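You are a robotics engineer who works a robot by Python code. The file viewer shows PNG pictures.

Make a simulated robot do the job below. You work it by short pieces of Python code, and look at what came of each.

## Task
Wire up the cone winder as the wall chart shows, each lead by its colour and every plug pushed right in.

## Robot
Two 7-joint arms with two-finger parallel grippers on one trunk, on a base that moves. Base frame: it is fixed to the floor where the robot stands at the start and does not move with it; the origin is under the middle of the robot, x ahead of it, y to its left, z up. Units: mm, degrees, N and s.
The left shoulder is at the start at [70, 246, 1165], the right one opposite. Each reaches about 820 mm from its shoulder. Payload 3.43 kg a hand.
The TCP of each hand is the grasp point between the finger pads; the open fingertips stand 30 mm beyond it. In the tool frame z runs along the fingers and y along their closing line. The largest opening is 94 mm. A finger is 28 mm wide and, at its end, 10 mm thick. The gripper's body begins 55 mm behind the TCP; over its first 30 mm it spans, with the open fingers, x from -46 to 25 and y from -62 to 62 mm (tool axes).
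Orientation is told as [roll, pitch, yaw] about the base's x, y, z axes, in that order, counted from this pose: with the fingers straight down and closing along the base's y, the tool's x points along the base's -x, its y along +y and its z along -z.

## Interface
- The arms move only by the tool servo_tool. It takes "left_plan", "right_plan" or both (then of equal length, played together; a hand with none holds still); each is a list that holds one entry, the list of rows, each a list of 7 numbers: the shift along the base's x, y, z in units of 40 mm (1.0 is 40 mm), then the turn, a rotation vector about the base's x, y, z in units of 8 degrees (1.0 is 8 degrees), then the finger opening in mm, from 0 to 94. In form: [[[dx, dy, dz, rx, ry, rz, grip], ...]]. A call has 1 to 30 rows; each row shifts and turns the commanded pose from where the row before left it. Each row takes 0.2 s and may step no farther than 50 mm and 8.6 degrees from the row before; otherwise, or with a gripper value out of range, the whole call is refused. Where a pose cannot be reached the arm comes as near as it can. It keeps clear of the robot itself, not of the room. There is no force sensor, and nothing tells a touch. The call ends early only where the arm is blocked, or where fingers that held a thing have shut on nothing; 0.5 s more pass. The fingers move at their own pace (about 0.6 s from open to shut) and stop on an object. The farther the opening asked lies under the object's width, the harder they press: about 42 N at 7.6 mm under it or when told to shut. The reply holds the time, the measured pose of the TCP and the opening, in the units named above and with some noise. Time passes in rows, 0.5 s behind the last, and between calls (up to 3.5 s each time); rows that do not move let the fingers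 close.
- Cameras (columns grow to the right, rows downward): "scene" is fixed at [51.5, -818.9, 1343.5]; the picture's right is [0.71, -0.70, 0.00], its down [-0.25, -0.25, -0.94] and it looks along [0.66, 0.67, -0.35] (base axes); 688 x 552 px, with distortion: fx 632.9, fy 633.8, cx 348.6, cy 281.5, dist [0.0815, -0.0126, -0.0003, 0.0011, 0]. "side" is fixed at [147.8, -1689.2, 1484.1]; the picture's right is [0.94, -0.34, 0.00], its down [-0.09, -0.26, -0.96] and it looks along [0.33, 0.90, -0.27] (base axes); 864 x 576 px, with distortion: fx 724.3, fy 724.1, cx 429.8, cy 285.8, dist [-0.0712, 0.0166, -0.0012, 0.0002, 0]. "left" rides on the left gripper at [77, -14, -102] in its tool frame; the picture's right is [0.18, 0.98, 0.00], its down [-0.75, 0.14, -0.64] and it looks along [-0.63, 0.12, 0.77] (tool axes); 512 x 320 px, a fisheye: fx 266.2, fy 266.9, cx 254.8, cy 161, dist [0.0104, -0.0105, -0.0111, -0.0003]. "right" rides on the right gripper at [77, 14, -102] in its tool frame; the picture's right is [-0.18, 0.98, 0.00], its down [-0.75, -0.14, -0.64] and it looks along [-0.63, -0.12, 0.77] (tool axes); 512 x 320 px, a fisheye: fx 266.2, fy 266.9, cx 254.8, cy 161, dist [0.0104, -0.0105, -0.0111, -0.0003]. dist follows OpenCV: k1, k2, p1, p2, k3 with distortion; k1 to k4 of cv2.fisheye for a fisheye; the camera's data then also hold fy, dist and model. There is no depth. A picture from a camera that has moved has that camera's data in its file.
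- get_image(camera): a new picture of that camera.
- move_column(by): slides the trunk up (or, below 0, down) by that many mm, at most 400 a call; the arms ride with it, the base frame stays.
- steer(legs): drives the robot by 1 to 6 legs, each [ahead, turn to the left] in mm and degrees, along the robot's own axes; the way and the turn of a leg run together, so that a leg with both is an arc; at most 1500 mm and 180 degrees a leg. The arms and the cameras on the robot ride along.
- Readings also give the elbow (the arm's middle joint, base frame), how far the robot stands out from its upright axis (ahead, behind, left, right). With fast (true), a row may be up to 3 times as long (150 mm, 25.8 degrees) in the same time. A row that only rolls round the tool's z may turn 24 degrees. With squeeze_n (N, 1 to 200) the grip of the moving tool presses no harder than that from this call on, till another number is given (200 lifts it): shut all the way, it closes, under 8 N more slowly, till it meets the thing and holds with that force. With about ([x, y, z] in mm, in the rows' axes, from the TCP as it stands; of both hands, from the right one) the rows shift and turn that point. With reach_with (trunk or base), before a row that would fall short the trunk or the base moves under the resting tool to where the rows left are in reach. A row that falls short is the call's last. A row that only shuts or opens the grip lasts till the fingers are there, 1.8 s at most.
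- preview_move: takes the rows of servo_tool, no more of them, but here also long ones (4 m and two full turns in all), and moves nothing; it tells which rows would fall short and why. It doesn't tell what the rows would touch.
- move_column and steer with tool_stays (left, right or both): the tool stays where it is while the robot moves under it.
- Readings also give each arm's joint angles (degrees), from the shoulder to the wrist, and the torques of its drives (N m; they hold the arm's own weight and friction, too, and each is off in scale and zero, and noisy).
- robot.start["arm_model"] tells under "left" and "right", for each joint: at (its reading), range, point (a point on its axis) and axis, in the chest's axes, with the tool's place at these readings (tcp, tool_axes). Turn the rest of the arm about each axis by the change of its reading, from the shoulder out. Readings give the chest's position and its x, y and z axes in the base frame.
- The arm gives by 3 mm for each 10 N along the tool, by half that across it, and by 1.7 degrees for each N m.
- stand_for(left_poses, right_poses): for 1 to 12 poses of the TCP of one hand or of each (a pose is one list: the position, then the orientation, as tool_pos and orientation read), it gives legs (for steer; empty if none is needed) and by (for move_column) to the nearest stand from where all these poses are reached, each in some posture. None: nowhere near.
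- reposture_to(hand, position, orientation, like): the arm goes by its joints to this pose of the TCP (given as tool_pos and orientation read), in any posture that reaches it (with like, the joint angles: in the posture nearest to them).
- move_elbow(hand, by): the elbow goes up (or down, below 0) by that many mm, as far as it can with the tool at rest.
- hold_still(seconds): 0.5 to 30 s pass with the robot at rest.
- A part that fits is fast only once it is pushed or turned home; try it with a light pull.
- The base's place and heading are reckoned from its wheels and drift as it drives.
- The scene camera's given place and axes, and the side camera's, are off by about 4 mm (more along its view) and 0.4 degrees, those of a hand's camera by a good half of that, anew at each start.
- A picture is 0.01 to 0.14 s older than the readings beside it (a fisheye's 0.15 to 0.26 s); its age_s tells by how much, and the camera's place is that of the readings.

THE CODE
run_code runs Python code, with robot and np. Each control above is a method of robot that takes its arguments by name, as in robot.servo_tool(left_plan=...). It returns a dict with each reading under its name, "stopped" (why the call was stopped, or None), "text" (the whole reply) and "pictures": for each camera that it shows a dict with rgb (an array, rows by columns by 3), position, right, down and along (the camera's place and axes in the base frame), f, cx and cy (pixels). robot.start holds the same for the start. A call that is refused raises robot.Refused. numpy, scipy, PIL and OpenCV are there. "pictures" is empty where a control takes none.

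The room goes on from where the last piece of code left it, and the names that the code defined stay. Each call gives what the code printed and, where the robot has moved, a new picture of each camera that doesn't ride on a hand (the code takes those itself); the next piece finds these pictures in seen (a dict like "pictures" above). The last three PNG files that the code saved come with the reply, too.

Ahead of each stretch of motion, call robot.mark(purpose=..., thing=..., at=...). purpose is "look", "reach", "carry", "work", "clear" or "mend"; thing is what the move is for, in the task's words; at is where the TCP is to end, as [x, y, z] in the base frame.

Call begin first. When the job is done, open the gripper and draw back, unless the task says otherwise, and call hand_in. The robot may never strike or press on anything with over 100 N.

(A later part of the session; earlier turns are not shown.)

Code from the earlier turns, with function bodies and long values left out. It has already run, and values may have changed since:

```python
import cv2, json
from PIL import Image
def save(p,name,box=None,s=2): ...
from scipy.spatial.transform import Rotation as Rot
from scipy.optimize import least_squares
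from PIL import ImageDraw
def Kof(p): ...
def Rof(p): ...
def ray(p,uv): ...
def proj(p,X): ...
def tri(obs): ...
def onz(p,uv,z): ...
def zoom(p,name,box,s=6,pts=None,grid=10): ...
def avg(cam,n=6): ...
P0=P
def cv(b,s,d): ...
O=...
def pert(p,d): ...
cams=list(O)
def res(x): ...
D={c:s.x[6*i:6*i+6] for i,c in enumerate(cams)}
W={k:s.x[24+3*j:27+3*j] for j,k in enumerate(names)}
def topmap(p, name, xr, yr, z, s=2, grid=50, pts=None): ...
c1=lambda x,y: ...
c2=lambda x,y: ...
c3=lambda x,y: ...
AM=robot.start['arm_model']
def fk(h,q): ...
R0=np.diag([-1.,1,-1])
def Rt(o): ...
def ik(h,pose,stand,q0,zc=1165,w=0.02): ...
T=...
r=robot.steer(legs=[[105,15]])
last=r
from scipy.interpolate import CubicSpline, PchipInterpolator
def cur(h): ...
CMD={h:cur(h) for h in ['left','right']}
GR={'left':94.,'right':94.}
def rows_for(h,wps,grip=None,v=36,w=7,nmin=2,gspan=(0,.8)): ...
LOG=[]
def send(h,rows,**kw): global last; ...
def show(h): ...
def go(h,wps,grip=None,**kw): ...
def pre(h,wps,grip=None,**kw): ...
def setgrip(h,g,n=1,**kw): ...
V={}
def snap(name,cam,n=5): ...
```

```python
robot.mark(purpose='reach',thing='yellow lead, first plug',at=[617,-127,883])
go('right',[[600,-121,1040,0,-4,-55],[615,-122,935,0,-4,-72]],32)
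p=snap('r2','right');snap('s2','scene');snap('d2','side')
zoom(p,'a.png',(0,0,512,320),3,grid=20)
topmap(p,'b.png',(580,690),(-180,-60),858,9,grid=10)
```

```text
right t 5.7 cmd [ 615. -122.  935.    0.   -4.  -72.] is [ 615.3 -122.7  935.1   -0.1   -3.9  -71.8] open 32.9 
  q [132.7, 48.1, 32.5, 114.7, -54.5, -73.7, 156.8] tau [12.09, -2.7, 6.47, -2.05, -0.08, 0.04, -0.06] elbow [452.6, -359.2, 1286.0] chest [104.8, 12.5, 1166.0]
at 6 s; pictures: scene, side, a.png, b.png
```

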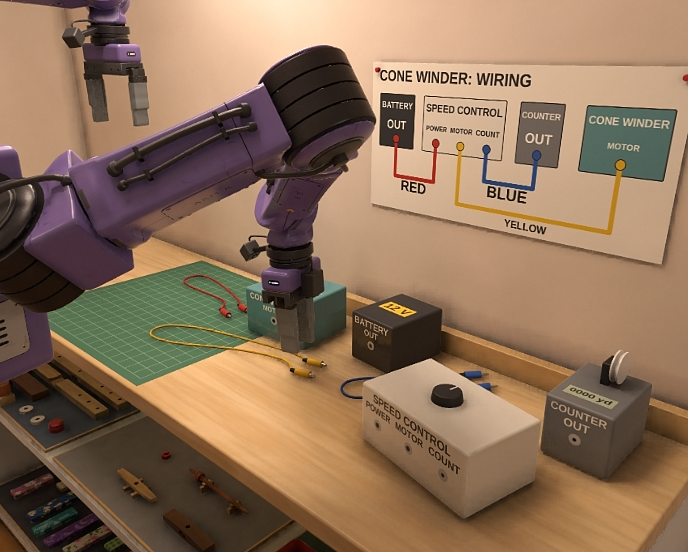

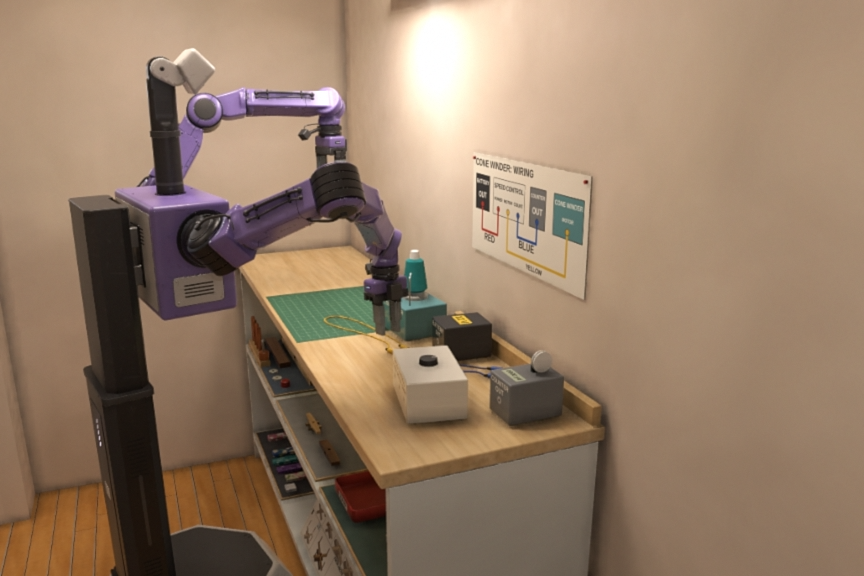

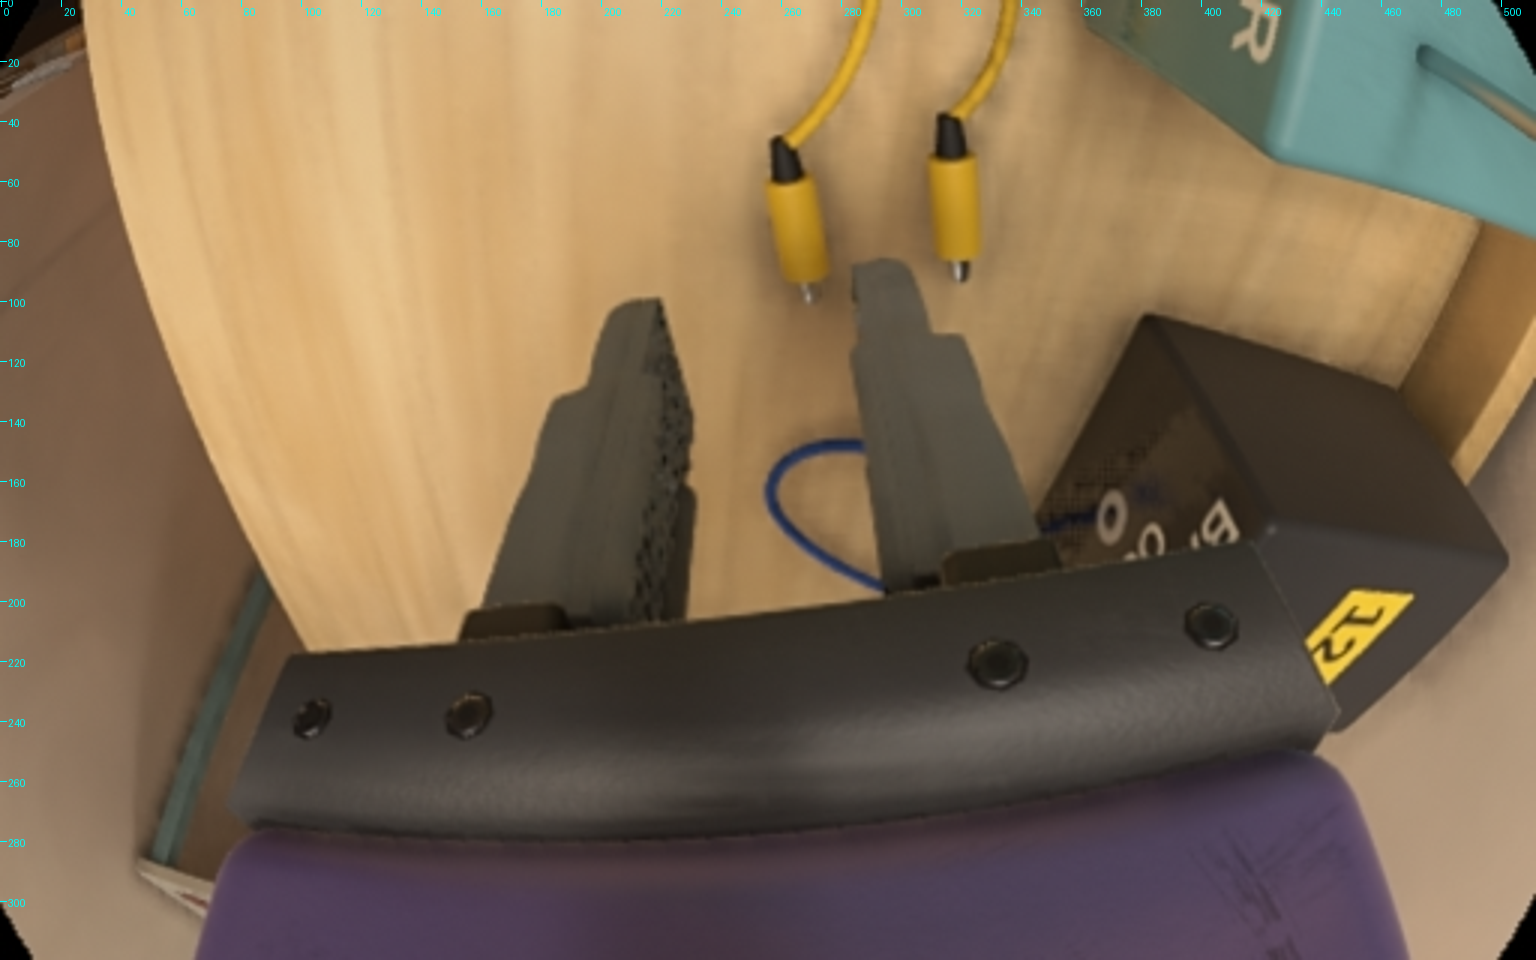

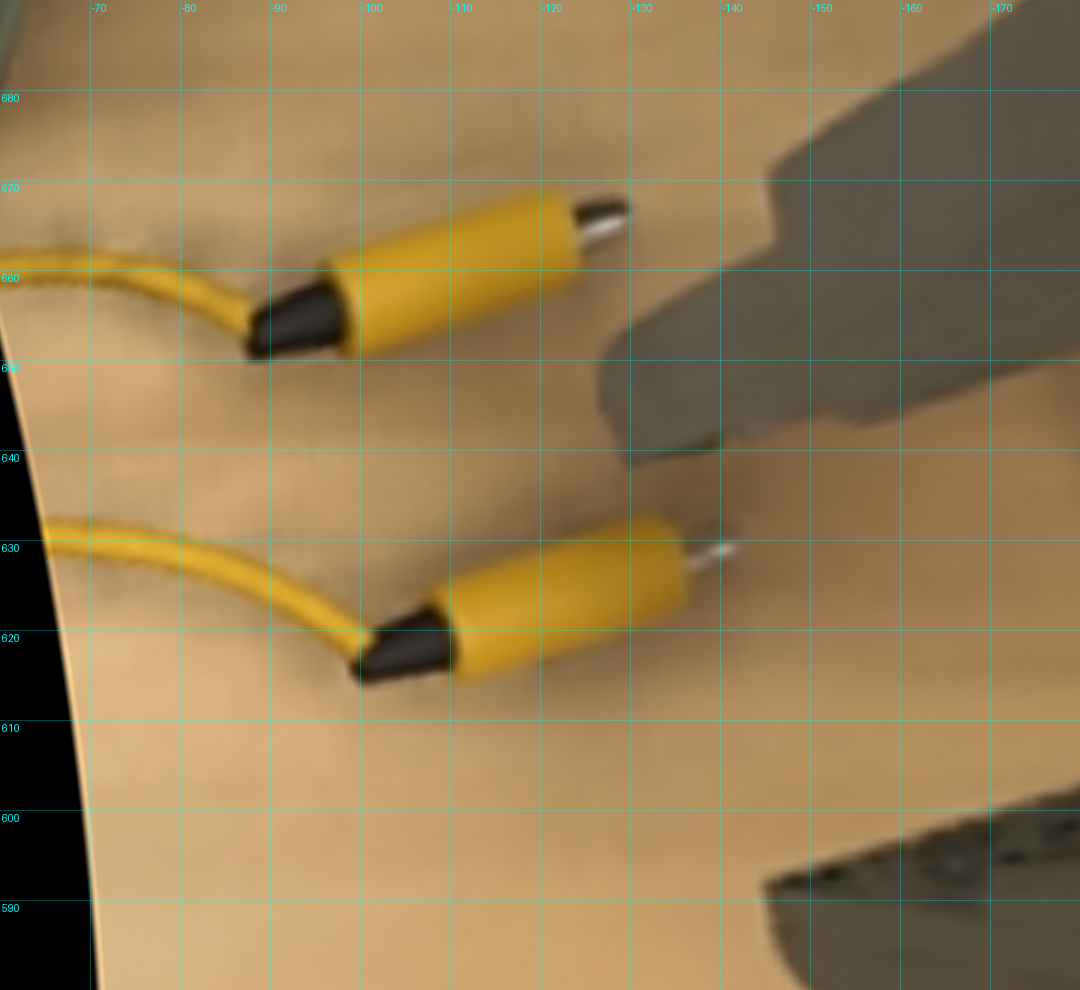

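```python
for c,n in zip(['scene','side','left','right'],['s0','d0','l0','r0']):
    V[n]=dict(P0[c]);V[n]['cam']=c;V[n]['pose']={h:np.r_[robot.start[h+'_tool_pos'],robot.start[h+'_orientation']] for h in CMD};V[n]['open']={h:94. for h in CMD}
def sheet(name,items,r=14,s=10,cols=5):
    # items: (view,label,(u,v)[,pts])
    T=(2*r+1)*s;rows=-(-len(items)//cols);im=Image.new('RGB',(300*cols,300*rows));dr=ImageDraw.Draw(im);meta=[]
    for i,it in enumerate(items):
        v,l,uv=it[:3];u0,v0=int(round(uv[0]))-r,int(round(uv[1]))-r
        t=Image.fromarray(V[v]['rgb']).crop((u0,v0,u0+2*r+1,v0+2*r+1)).resize((T,T),Image.BICUBIC)
        ox,oy=300*(i%cols),300*(i//cols);im.paste(t,(ox,oy));dr.text((ox+3,oy+3),f'{i} {v} {l}',fill=(0,255,255))
        for q in (np.array(it[3]).reshape(-1,2) if len(it)>3 else [uv]):
            X,Y=ox+(q[0]-u0+.5)*s,oy+(q[1]-v0+.5)*s
            if ox<=X<ox+T and oy<=Y<oy+T: dr.ellipse([X-1.5,Y-1.5,X+1.5,Y+1.5],fill=(255,0,255))
        meta.append((v,l,u0-.5-ox/s,v0-.5-oy/s,s))
    im.save(name);return meta
def pick(meta,i,X,Y): v,l,a,b,s=meta[i];return v,l,(a+X/s,b+Y/s)
def t2w(pose,x): return pose[:3]+np.array(x,float)@Rt(pose[3:]).T
def w2t(pose,X): return (np.array(X,float)-pose[:3])@Rt(pose[3:])
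items=[]
for v,h,sg in [('r0','right',1),('r2','right',1),('l0','left',-1)]:
    for a,b in [(1,sg),(1,-sg),(-1,-sg)]:
        items.append((v,('F',h,a,b,0),proj(V[v],t2w(V[v]['pose'][h],[14*a,b*V[v]['open'][h]/2,30]))))
for a,b in [(1,1),(1,-1),(-1,-1)]: items.append(('r1',('F','right',a,b,0),proj(V['r1'],t2w(V['r1']['pose']['right'],[14*a,b*47,30]))))
for a,b in [(1,-1),(1,1),(-1,1)]: items.append(('l1',('F','left',a,b,0),proj(V['l1'],t2w(V['l1']['pose']['left'],[14*a,b*47,30]))))
m1=sheet('a.png',items)
items=[]
for v,h in [('s0','right'),('s2','right'),('s2','left'),('d0','right'),('d0','left'),('d2','right')]:
    q=pert(V[v],D[V[v]['cam']]);o=V[v]['open'][h]/2
    for b in (1,-1):
        pts=proj(q,t2w(V[v]['pose'][h],[[14*a,b*(o+t),30] for a in (1,-1) for t in (0,10)]))
        items.append((v,(h,b),pts.mean(0),pts))
m2=sheet('b.png',items,r=20,s=7,cols=4)
items=[('r1',k,(u/3-.5,v/3-.5)) for k,(u,v) in dict(pow=(295,163),mot=(211,157),cnt=(139,154),ctr=(135,386),bat=(583,409),win=(904,357),Y1=(682,241),Y2=(701,300)).items()]+[('r2','bat',(370,172)),('r0','bat',O['right']['bat']),('r0','pow',O['right']['pow']),('l0','bat',O['left']['bat']),('l0','win',O['left']['win']),('l0','pow',O['left']['pow'])]+[('s0',k,O['scene'][k]) for k in ['pow','mot','cnt','ctr','bat','win']]
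m3=sheet('c.png',items);it3=items
```

```text
at 6 s; pictures: a.png, b.png, c.png
```

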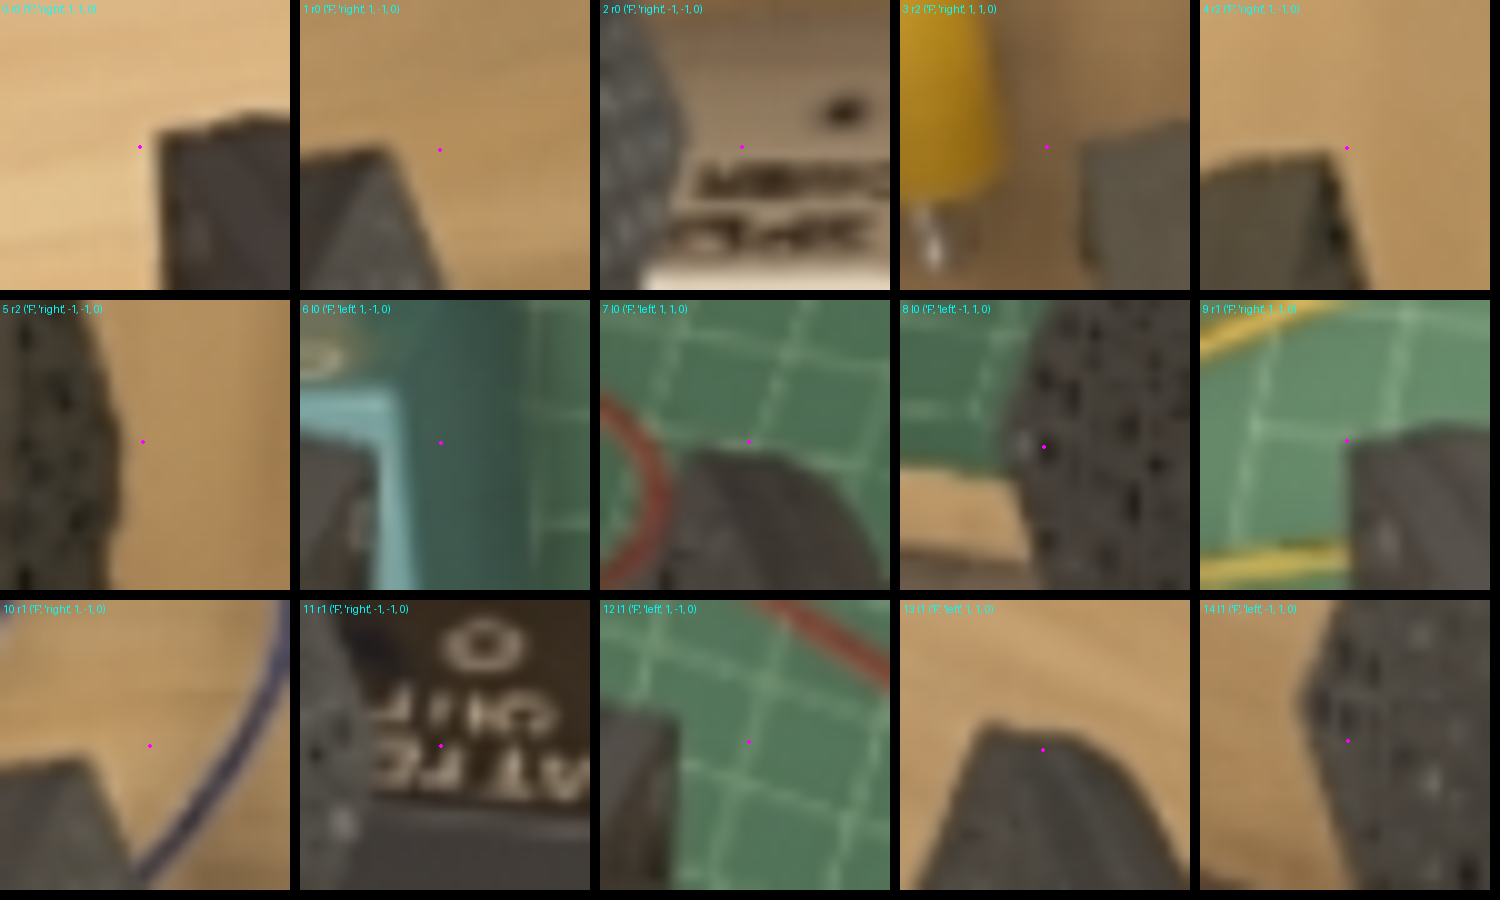

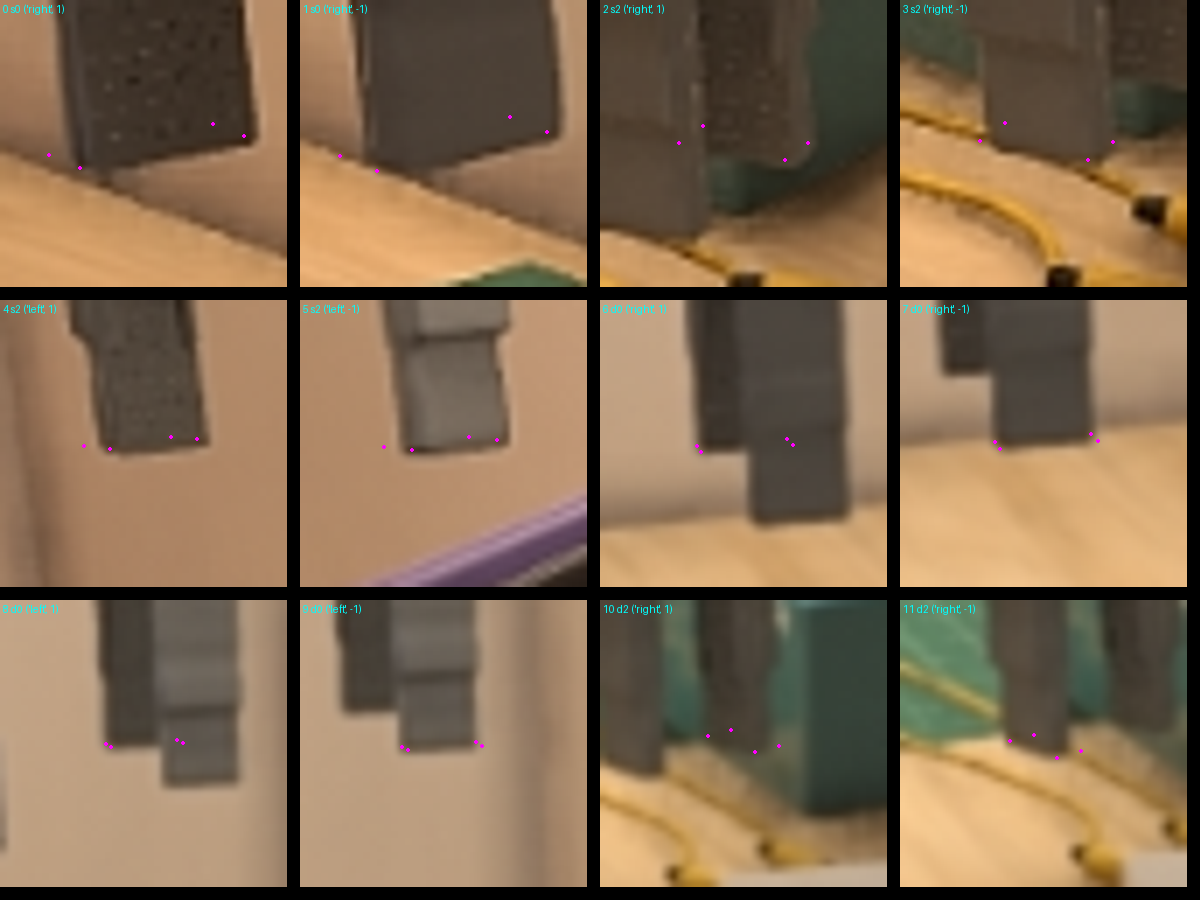

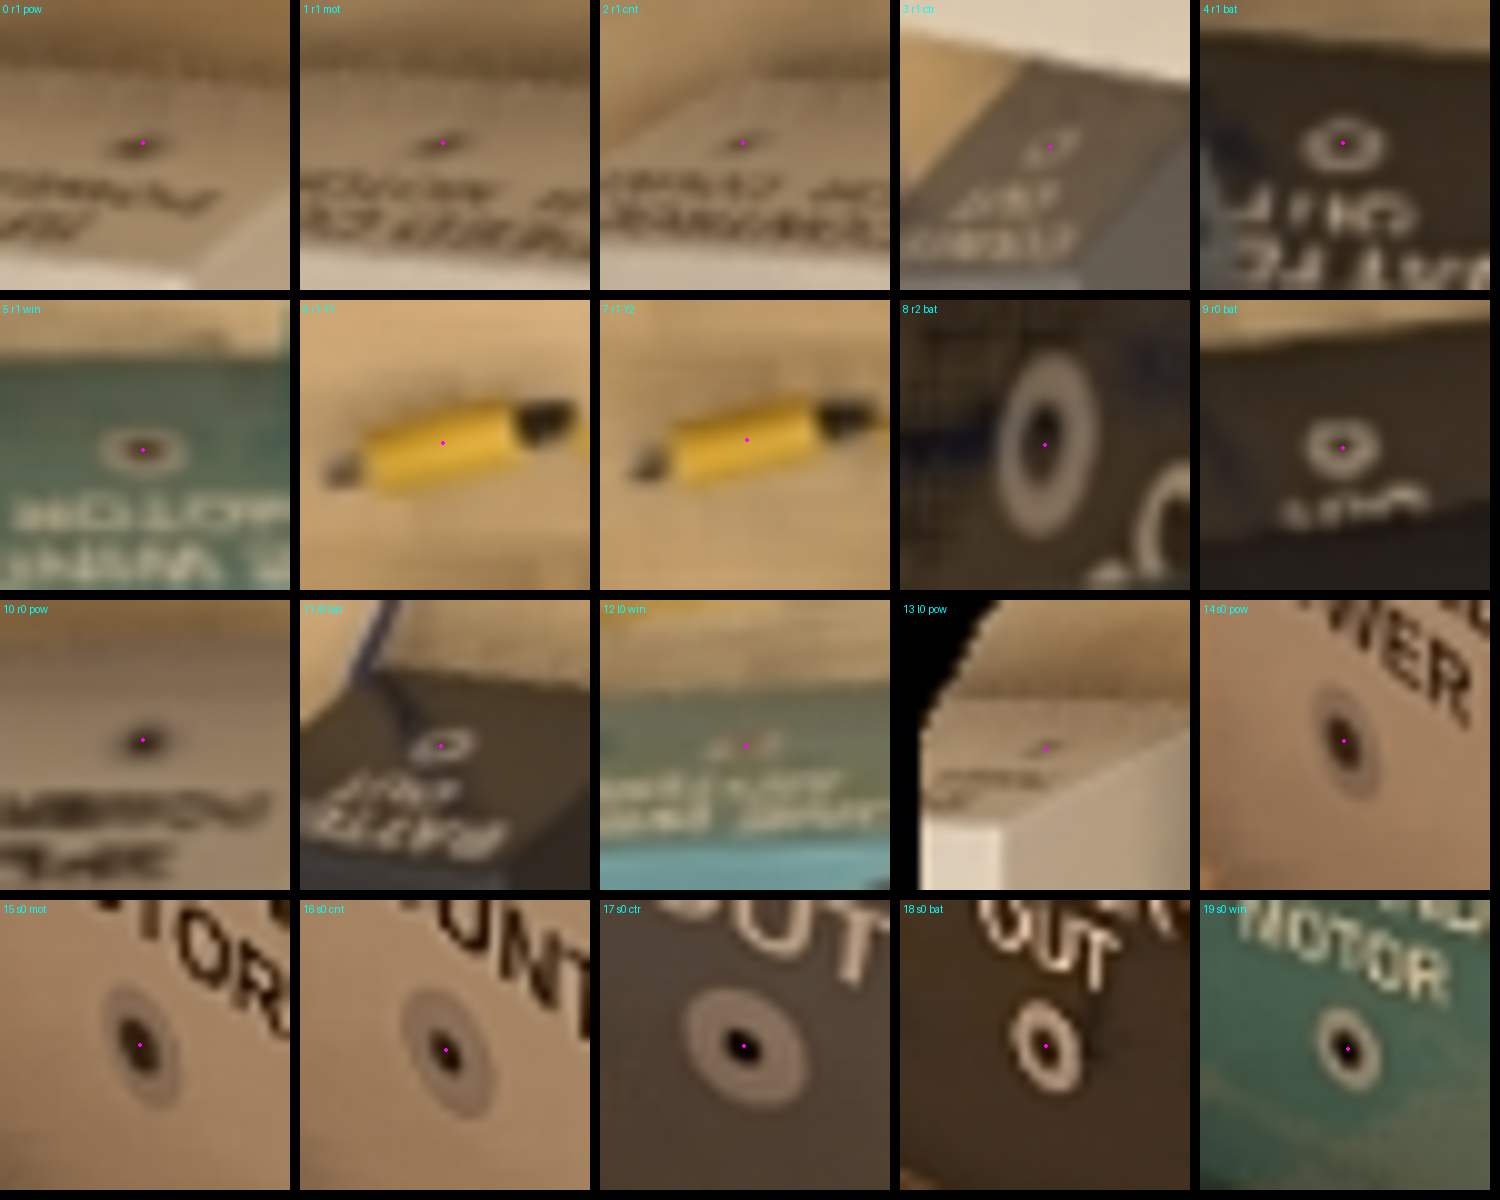

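```python
def mount(h):
    sg=1 if h=='right' else -1
    al=np.array([-.630,-.1175*sg,.7677]);al/=np.linalg.norm(al);ri=np.array([al[1],-al[0],0]);ri/=np.linalg.norm(ri)
    q={k:P0[h][k] for k in ['f','fy','cx','cy','dist','model']};q.update(position=np.array([77.,14.3*sg,-102]),right=ri,along=al,down=np.cross(al,ri));return q
for v in ['r0','r1','r2','l0','l1']:
    h=V[v]['cam'];print(v,w2t(V[v]['pose'][h],V[v]['position']),Rot.from_matrix(Rof(V[v])@Rt(V[v]['pose'][h][3:])@Rof(mount(h)).T).as_rotvec(degrees=True))
def cam2pose(p):
    m=mount(p['cam']);R=Rof(p).T@Rof(m)
    return np.r_[p['position']-R@m['position'],Rot.from_matrix(R@R0).as_euler('xyz',degrees=True)]
def blob(v,uv,col,r=20):
    im=V[v]['rgb'].astype(float);u0,v0=int(uv[0]),int(uv[1]);a=im[max(v0-r,0):v0+r+1,max(u0-r,0):u0+r+1]
    a=cv2.resize(a,None,fx=4,fy=4,interpolation=cv2.INTER_CUBIC);sm=a.sum(2)+30
    f={'Y':(a[...,1]-a[...,2])/sm,'R':(a[...,0]-a[...,1])/sm,'B':(a[...,2]-a[...,0])/sm}[col]
    m=f>(np.median(f)+np.percentile(f,99))/2
    n,lab,st,ce=cv2.connectedComponentsWithStats(m.astype(np.uint8));o=np.array([max(u0-r,0),max(v0-r,0)])
    ce=(ce+.5)/4-.5+o;d=np.linalg.norm(ce-uv,axis=1)+1e3*(st[:,4]<100);d[0]=1e9
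    return tuple(ce[d.argmin()])
OBS=[] # view, point, uv, sigma
for c,n in zip(['scene','side','left','right'],['s0','d0','l0','r0']):
    for k,uv in O[c].items(): OBS.append((n,k,uv,.8 if k[1] in 'FB' else .5 if k[1] in '12' else .25))
for v,k,uv in it3[:9]: OBS.append((v,k,uv,.4 if k[0]=='Y' else .25))
for k,uv in dict(Y1=(265.5,76.5),Y2=(317.5,68.5)).items():
    b=blob('r2',uv,'Y',24);print(k,b);OBS.append(('r2',k,b,.6))
for k,(u,v) in dict(R1=(438,62),R2=(413,116)).items(): OBS.append(('l1',k,blob('l1',(u/3,v/3),'R',12),.4))
OBS.append(('l1','cone',(51/3-.5,232/3-.5),.5))
for v,uv in [('s0',c1(809,489)),('d0',c2(499,328)),('r1',(832/3-.5,445/3-.5)),('r2',(1424/3-.5,54/3-.5)),('l1',(117/3-.5,68/3-.5)),('l0',(808/7-.5,653/7-.5))]: OBS.append((v,'wire',uv,.8))
for k,(u,v) in dict(sFL=(307,203),sFR=(61,184),sBL=(319,393),sBR=(87,349),bFL=(651,464),bBL=(646,602),wFR=(788,406),wFL=(1037,403),wBR=(791,563),cFR=(72,423),cFL=(139,423)).items(): OBS.append(('r1',k,(u/3-.5,v/3-.5),.9))
for i,X,Y in [(0,156,133),(1,391,146),(2,690,135),(3,1079,145),(4,1333,151),(5,123,440),(6,378,445),(7,684,447),(8,997,438),(12,681,713),(13,980,720),(14,1297,703)]: OBS.append(pick(m1,i,X,Y)+(.5 if i%3<2 else 1.,))
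for i,a,b,X,Y in [(0,-1,1,258,141),(0,1,1,93,172),(1,1,-1,364,163),(2,-1,1,792,167),(3,-1,-1,1113,148),(4,-1,1,209,445),(5,1,-1,402,452),(6,1,1,697,452),(7,1,-1,995,445),(8,1,1,105,747),(9,1,-1,400,749)]:
    v,l,uv=pick(m2,i,X,Y);OBS.append((v,('F',l[0],a,b,0),uv,.8))
ST={v:(0 if v[1:]=='0' else 1) for v in V};stand=1
def standT(s,pose):
    # reading frame -> world
    c=np.array([650,-250,0.]);R=Rot.from_euler('z',s[3],degrees=True).as_matrix()
    return np.r_[R@(pose[:3]-c)+c+s[:3],pose[3],pose[4],pose[5]+s[3]]
def toR(X,k=None):
    s=SO[stand if k is None else k];c=np.array([650,-250,0.]);R=Rot.from_euler('z',s[3],degrees=True).as_matrix()
    return (np.array(X)-c-s[:3])@R+c
def handcam(h,pose,d):
    q=pert(mount(h),d);R=Rt(pose[3:]);q['position']=pose[:3]+R@q['position']
    for k in ['right','down','along']:q[k]=R@q[k]
    return q
def vpose(v):
    p=V[v];return (cam2pose(p)+p['pose'][p['cam']])/2
SO={0:np.zeros(4),1:np.zeros(4)};NV={};EXTRA=[]
def BA(verbose=True):
    global D,W,SO,NV,FG
    cnt={}
    for v,k,uv,s in OBS: cnt[k]=cnt.get(k,0)+1
    pn=[k for k in cnt if isinstance(k,str) and cnt[k]>1]
    views=sorted({o[0] for o in OBS});hv=[v for v in views if V[v]['cam'] in CMD];sk=[k for k in SO if k]
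    vp={v:vpose(v) for v in hv}
    for k in pn:
        if k not in W: W[k]=tri([(V[v],uv) for v,kk,uv,s in OBS if kk==k])[0]
    x0=np.concatenate([D[c] for c in cams]+[SO[k] for k in sk]+[NV.get(v,np.zeros(6)) for v in hv]+[np.zeros(3)]+[W[k] for k in pn])
    ob={v:[o for o in OBS if o[0]==v and (o[1] in pn or not isinstance(o[1],str))] for v in views}
    def un(x):
        d={c:x[6*i:6*i+6] for i,c in enumerate(cams)};i=24;so={0:np.zeros(4)}
        for k in sk: so[k]=x[i:i+4];i+=4
        nv={}
        for v in hv: nv[v]=x[i:i+6];i+=6
        return d,so,nv,x[i:i+3],dict(zip(pn,x[i+3:].reshape(-1,3)))
    def f(x,rep=False):
        d,so,nv,fg,w=un(x);r=[fg/[.5,.5,.3]]
        for c in cams: r.append(d[c]/([2,2,2,.25,.25,.25] if c in CMD else [3,3,5,.35,.35,.35]))
        for k in sk: r.append(so[k]/[8,8,.5,.7])
        for v in hv: r.append(nv[v]/[.3,.3,.3,.1,.1,.1])
        for v in views:
            p=V[v];c=p['cam'];s=so[ST.get(v,stand)]
            ps={h:standT(s,vp[v]+nv[v] if h==c else p['pose'][h]) for h in CMD}
            q=handcam(c,ps[c],d[c]) if c in CMD else pert(P0[c],d[c])
            X=[w[k] if isinstance(k,str) else t2w(ps[k[1]],[(14+fg[0])*k[2],k[3]*(p['open'][k[1]]/2+fg[1]),30+fg[2]]) for _,k,_,_ in ob[v]]
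            e=(proj(q,X).reshape(-1,2)-np.array([o[2] for o in ob[v]]))/np.array([o[3] for o in ob[v]])[:,None];r.append(e.ravel())
            if rep:
                for o,ee in zip(ob[v],e):
                    if abs(ee).max()>2.2: print('  big',o[:2],ee*o[3])
        zs=np.array([w[k][2] for k in ['pow','mot','cnt','ctr','bat','win']]);r.append((zs-zs.mean())/.3)
        r.append((w['pow']+w['cnt']-2*w['mot'])/.1)
        return np.concatenate(r)
    s=least_squares(f,x0,loss='soft_l1',f_scale=2,max_nfev=12,x_scale='jac');f(s.x,True)
    D,SO,NV,FG,W=un(s.x)
    if verbose:
        print('cost',s.cost,len(s.fun)-len(s.x));print(D,SO,FG)
        for k in W:
            if k[1] not in 'FB':print(k,W[k],toR(W[k]))
import time;t0=time.time();BA();print(time.time()-t0)
```

```text
r0 [  76.38   12.81 -102.38] [0.18 0.07 0.03]
r1 [  75.46   11.96 -102.29] [ 0.15  0.12 -0.  ]
r2 [  75.49   14.35 -102.4 ] [0.21 0.15 0.01]
l0 [  76.2  -16.1 -101.8] [-0.   -0.07 -0.01]
l1 [  77.99  -16.22 -101.23] [0.09 0.13 0.05]
Y1 (np.float64(265.58732876712327), np.float64(75.43368750731764))
Y2 (np.float64(317.95374527410206), np.float64(68.1655541115312))
  big ('s0', 'Y1') [ 1.61 -0.19]
cost 55.84482644277453 178
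{'scene': array([-1.56,  1.89, -2.67, -0.03,  0.22,  0.3 ]), 'side': array([ 0.04,  1.17, -2.16,  0.07, -0.1 , -0.21]), 'left': array([ 1.97,  1.26, -2.55, -0.05,  0.02,  0.05]), 'right': array([-0.25,  1.41,  2.63,  0.13,  0.1 ,  0.04])} {0: array([0., 0., 0., 0.]), 1: array([-1.62, -3.62,  0.92, -0.01])} [-0.34  1.06  0.11]
bat [ 718.1  -184.59  889.74] [ 719.71 -180.96  888.82]
pow [ 559.64 -348.67  890.05] [ 561.27 -345.06  889.13]
mot [ 550.42 -407.98  890.01] [ 552.06 -404.37  889.09]
cnt [ 541.2  -467.26  889.97] [ 542.85 -463.66  889.05]
ctr [ 712.35 -534.65  890.04] [ 714.01 -531.02  889.12]
B1 [ 810.24 -320.75  857.14] [ 811.87 -317.1   856.22]
win [666.39   1.39 889.85] [667.97   5.01 888.93]
Y1 [ 621.01 -130.36  856.1 ] [ 622.62 -126.74  855.18]
Y2 [ 657.55 -117.88  856.87] [ 659.15 -114.26  855.95]
R1 [666.99 156.04 858.24] [668.55 159.67 857.32]
R2 [705.13 150.73 858.46] [706.69 154.35 857.54]
cone [ 733.59   24.57 1062.53] [ 735.17   28.2  1061.61]
wire [697.08 -40.54 937.44] [698.67 -36.91 936.52]
2.3209919929504395
at 6 s; pictures: none, as the robot has not moved
```

```python
for i in range(4):
    last=robot.hold_still(seconds=.5);p=robot.get_image(camera='right')['pictures']['right'];p['cam']='right'
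    ch=np.array(last['chest axes']).T;a,B,_=fk('right',last['right_joint angles'])
    print(cur('right'),cam2pose(p),last['right_opening'],ch@a+last['chest position'],last['right_joint torques'],last['left_tool_pos'])
```

```text
[ 615.3 -122.8  935.2   -0.2   -3.9  -71.8] [ 616.33 -124.64  936.33   -0.1    -4.06  -71.77] 32.9 [ 615.12 -124.12  936.29] [12.64, -2.79, 6.6, -2.03, -0.04, -0.04, -0.01] [591.7, 341.8, 1232.7]
[ 615.3 -122.8  935.4   -0.2   -3.9  -71.8] [ 616.45 -124.64  936.43   -0.09   -4.06  -71.77] 32.9 [ 615.12 -124.12  936.29] [12.09, -3.15, 7.06, -2.47, -0.01, -0.05, -0.03] [591.7, 341.8, 1232.7]
[ 615.3 -122.8  935.3   -0.2   -3.9  -71.8] [ 616.36 -124.64  936.34   -0.09   -4.06  -71.77] 32.9 [ 615.12 -124.12  936.29] [12.15, -3.26, 6.77, -2.47, -0.01, -0.01, -0.03] [591.7, 341.8, 1232.7]
[ 615.3 -122.8  935.3   -0.2   -3.9  -71.8] [ 616.36 -124.64  936.34   -0.09   -4.07  -71.77] 32.9 [ 615.12 -124.12  936.29] [12.25, -3.21, 6.58, -2.08, -0.04, -0.04, -0.03] [591.7, 341.8, 1232.7]
at 8 s; pictures: scene, side
```

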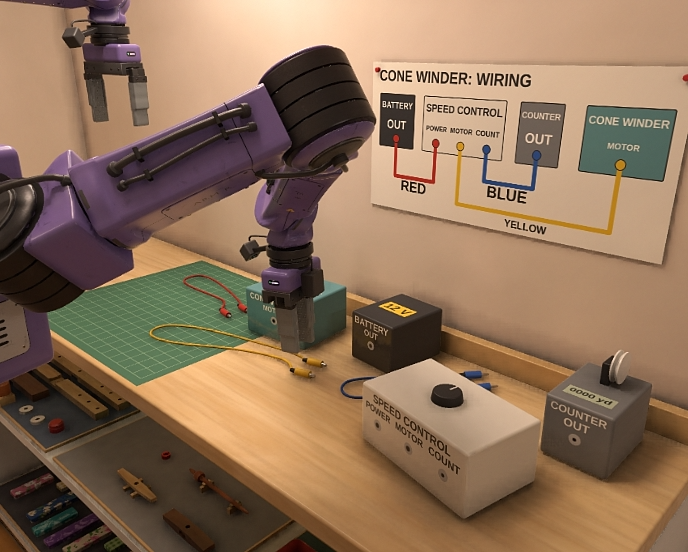

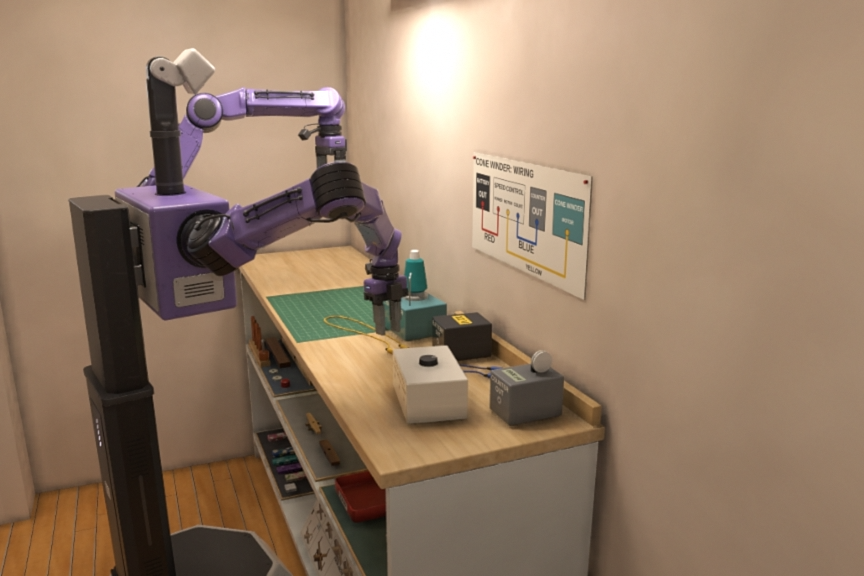

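```python
def cc(v):
    # calibrated hand camera in the COMMAND frame of that view
    p=V[v];return dict(handcam(p['cam'],p['cmd'][p['cam']],D[p['cam']]),rgb=p['rgb'])
def cw(v):
    p=V[v];c=p['cam']
    q=handcam(c,standT(SO[ST.get(v,stand)],vpose(v)+NV.get(v,0)),D[c]) if c in CMD else pert(P0[c],D[c])
    return dict(q,rgb=p['rgb'])
def findplug(v,c,z,col,name=None,r=32):
    q=cc(v);a,XX,YY=topmap(q,None,(c[0]-r,c[0]+r),(c[1]-r,c[1]+r),z,6);a=a.astype(float);sm=a.sum(2)+30
    f={'Y':(a[...,1]-a[...,2])/sm,'R':(a[...,0]-a[...,1])/sm,'B':(a[...,2]-a[...,0])/sm}[col]
    m=(f>(np.median(f)+np.percentile(f,98))/2).astype(np.uint8)
    m=cv2.morphologyEx(m,cv2.MORPH_CLOSE,np.ones((9,9)));m=cv2.morphologyEx(m,cv2.MORPH_OPEN,cv2.getStructuringElement(cv2.MORPH_ELLIPSE,(29,29)))
    n,lab,st,ce=cv2.connectedComponentsWithStats(m);d=np.linalg.norm(ce-6*r,axis=1);d[0]=1e9;k=lab==d.argmin()
    X=np.c_[XX[k],YY[k]];mu=X.mean(0);e,U=np.linalg.eigh(np.cov(X.T));ax=U[:,1]*(-1 if U[1,1]>0 else 1)
    t=(X-mu)@ax;s=(X-mu)@U[:,0]
    print('plug',mu,'heading',np.degrees(np.arctan2(ax[1],ax[0])),'len',np.ptp(t),'wid',np.ptp(s))
    if name: topmap(q,name,(c[0]-50,c[0]+50),(c[1]-50,c[1]+50),z,9,grid=10,pts=[mu,mu+ax*t.max(),mu+ax*t.min()])
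    return mu,np.degrees(np.arctan2(ax[1],ax[0]))
findplug('r2',(622,-126),855.3,'Y','a.png');findplug('r2',(659,-114),855.3,'Y')
print(NV['r2'],vpose('r2')+NV['r2'])
print(t2w(CMD['right'],w2t(standT(SO[1],vpose('r2')+NV['r2']),[W['Y1'],W['Y2']])))
```

```text
plug [ 623.45 -123.12] heading -71.82287304817196 len 28.682410933907285 wid 11.642150073066013
plug [ 659.87 -111.39] heading -70.90951648229978 len 28.83996651538068 wid 11.841967912219472
[-0.44 -0.81  0.83  0.   -0.11 -0.06] [ 614.97 -124.4   936.33   -0.17   -4.1   -71.9 ]
[[ 622.83 -124.14  853.86]
 [ 659.38 -111.71  854.75]]
at 8 s; pictures: a.png
```

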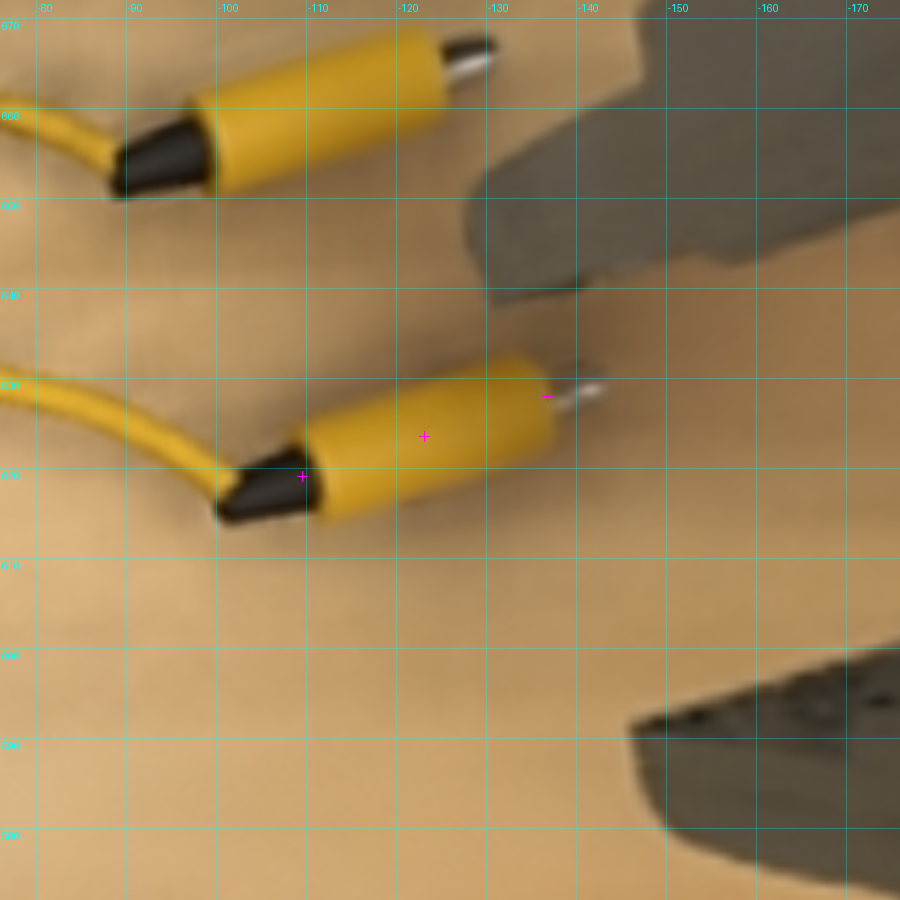

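```python
robot.mark(purpose='reach',thing='yellow lead, first plug',at=[621.6,-117.7,880.5])
go('right',[[620.5,-118.5,905,0,-2.3,-71.7],[621.6,-117.7,880.5,0,-2,-71.7]],v=20)
p=snap('r3','right');snap('s3','scene')
zoom(p,'a.png',(180,50,340,180),7)
zoom(V['s3'],'b.png',(260,330,350,400),12)
for z in (853,855,857):
    print(z);findplug('r2',(622,-126),z,'Y');findplug('r3',(622,-126),z,'Y')
```

```text
right t 9.1 cmd [ 621.6 -117.7  880.5    0.    -2.   -71.7] is [ 622.7 -118.2  880.6   -0.2   -2.3  -71.7] open 32.9 
  q [123.1, 46.2, 33.4, 110.3, -60.5, -65.6, 154.4] tau [13.08, -1.87, 6.39, -1.42, -0.06, 0.1, -0.03] elbow [475.5, -345.3, 1259.2] chest [104.9, 12.6, 1165.8]
853
plug [ 623.72 -124.18] heading -71.91125997441232 len 29.054687544740176 wid 11.798614845777982
plug [ 623.39 -126.16] heading -71.40716907115157 len 29.97386052540189 wid 12.98764039094517
855
plug [ 623.48 -123.26] heading -71.87032501042319 len 28.632527959123895 wid 11.666371704396933
plug [ 623.2 -124.8] heading -71.49944735383555 len 29.50853745476008 wid 12.84555815242932
857
plug [ 623.24 -122.3 ] heading -71.79910088822884 len 28.416814963015682 wid 11.514874751314677
plug [ 622.98 -123.44] heading -71.41564273200018 len 28.921960657242543 wid 12.56846366065318
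at 9 s; pictures: scene, side, a.png, b.png
```

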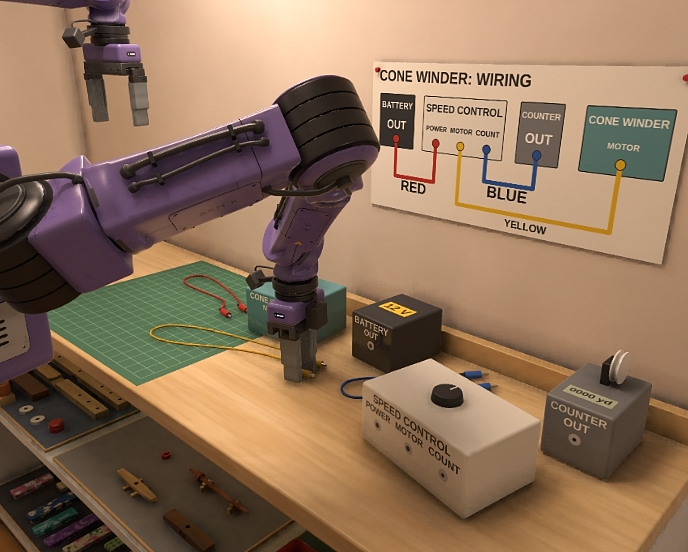

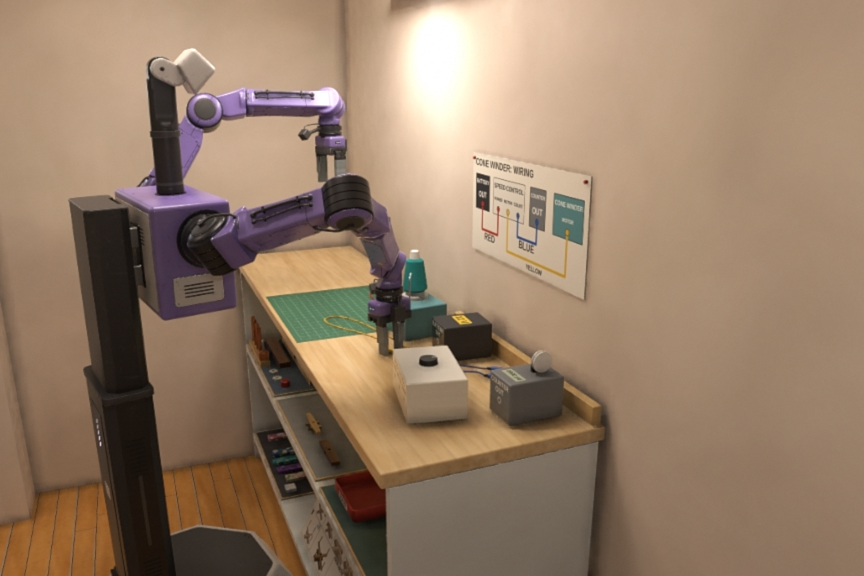

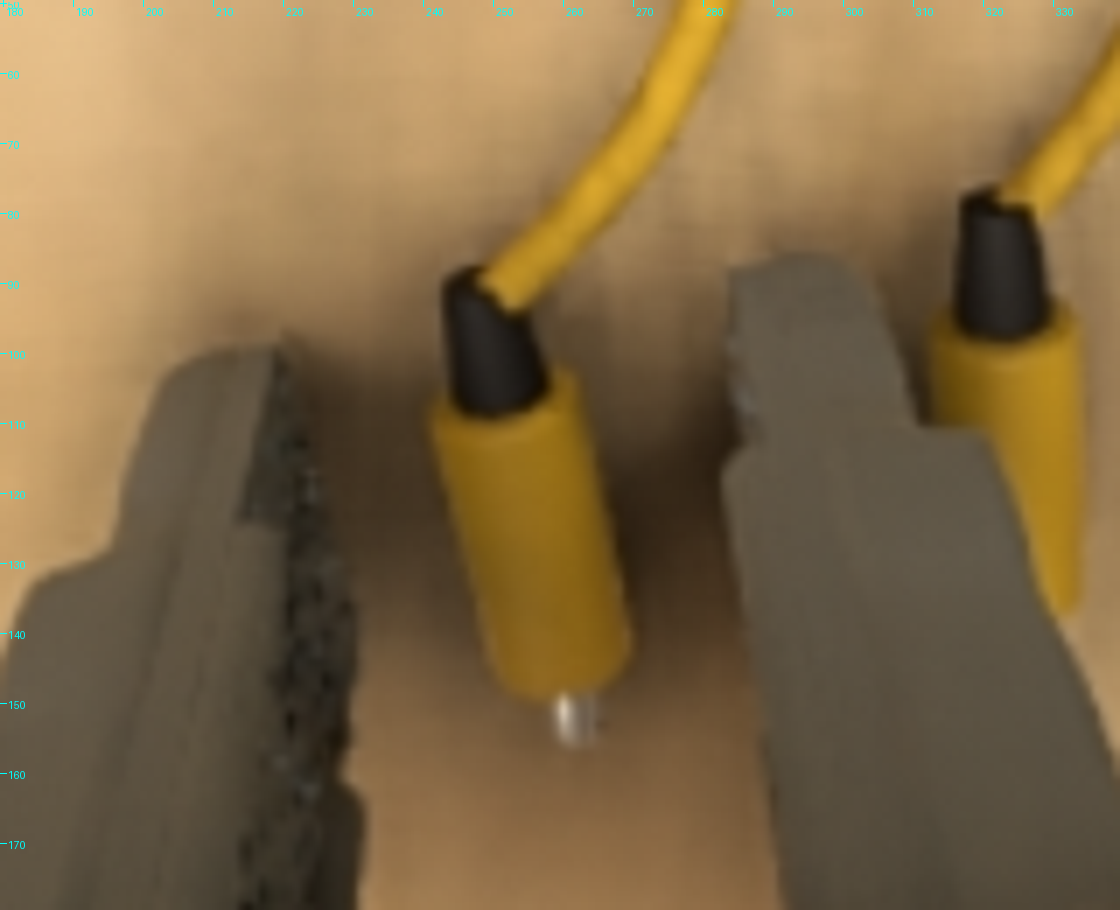

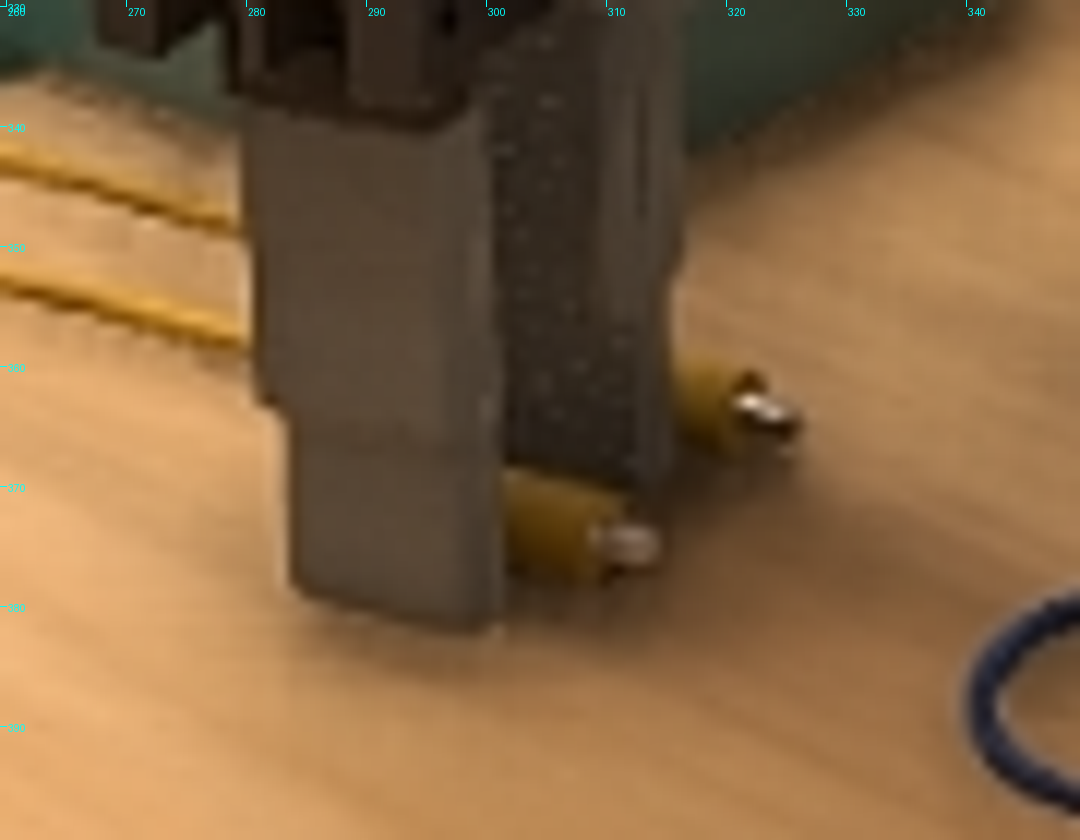

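```python
setgrip('right',0)
p=snap('r4','right');snap('s4','scene')
zoom(p,'a.png',(180,50,340,180),7)
zoom(V['s4'],'b.png',(260,330,350,400),12)
```

```text
right t 9.7 cmd [ 621.6 -117.7  880.5    0.    -2.   -71.7] is [ 622.8 -118.3  880.3   -0.2   -2.1  -71.8] open 10.6 
  q [123.1, 46.2, 33.4, 110.3, -60.6, -65.6, 154.3] tau [12.74, -2.8, 6.9, -1.74, 0.01, 0.0, 0.0] elbow [473.9, -345.9, 1261.0] chest [104.9, 12.5, 1165.8]
at 10 s; pictures: scene, side, a.png, b.png
```

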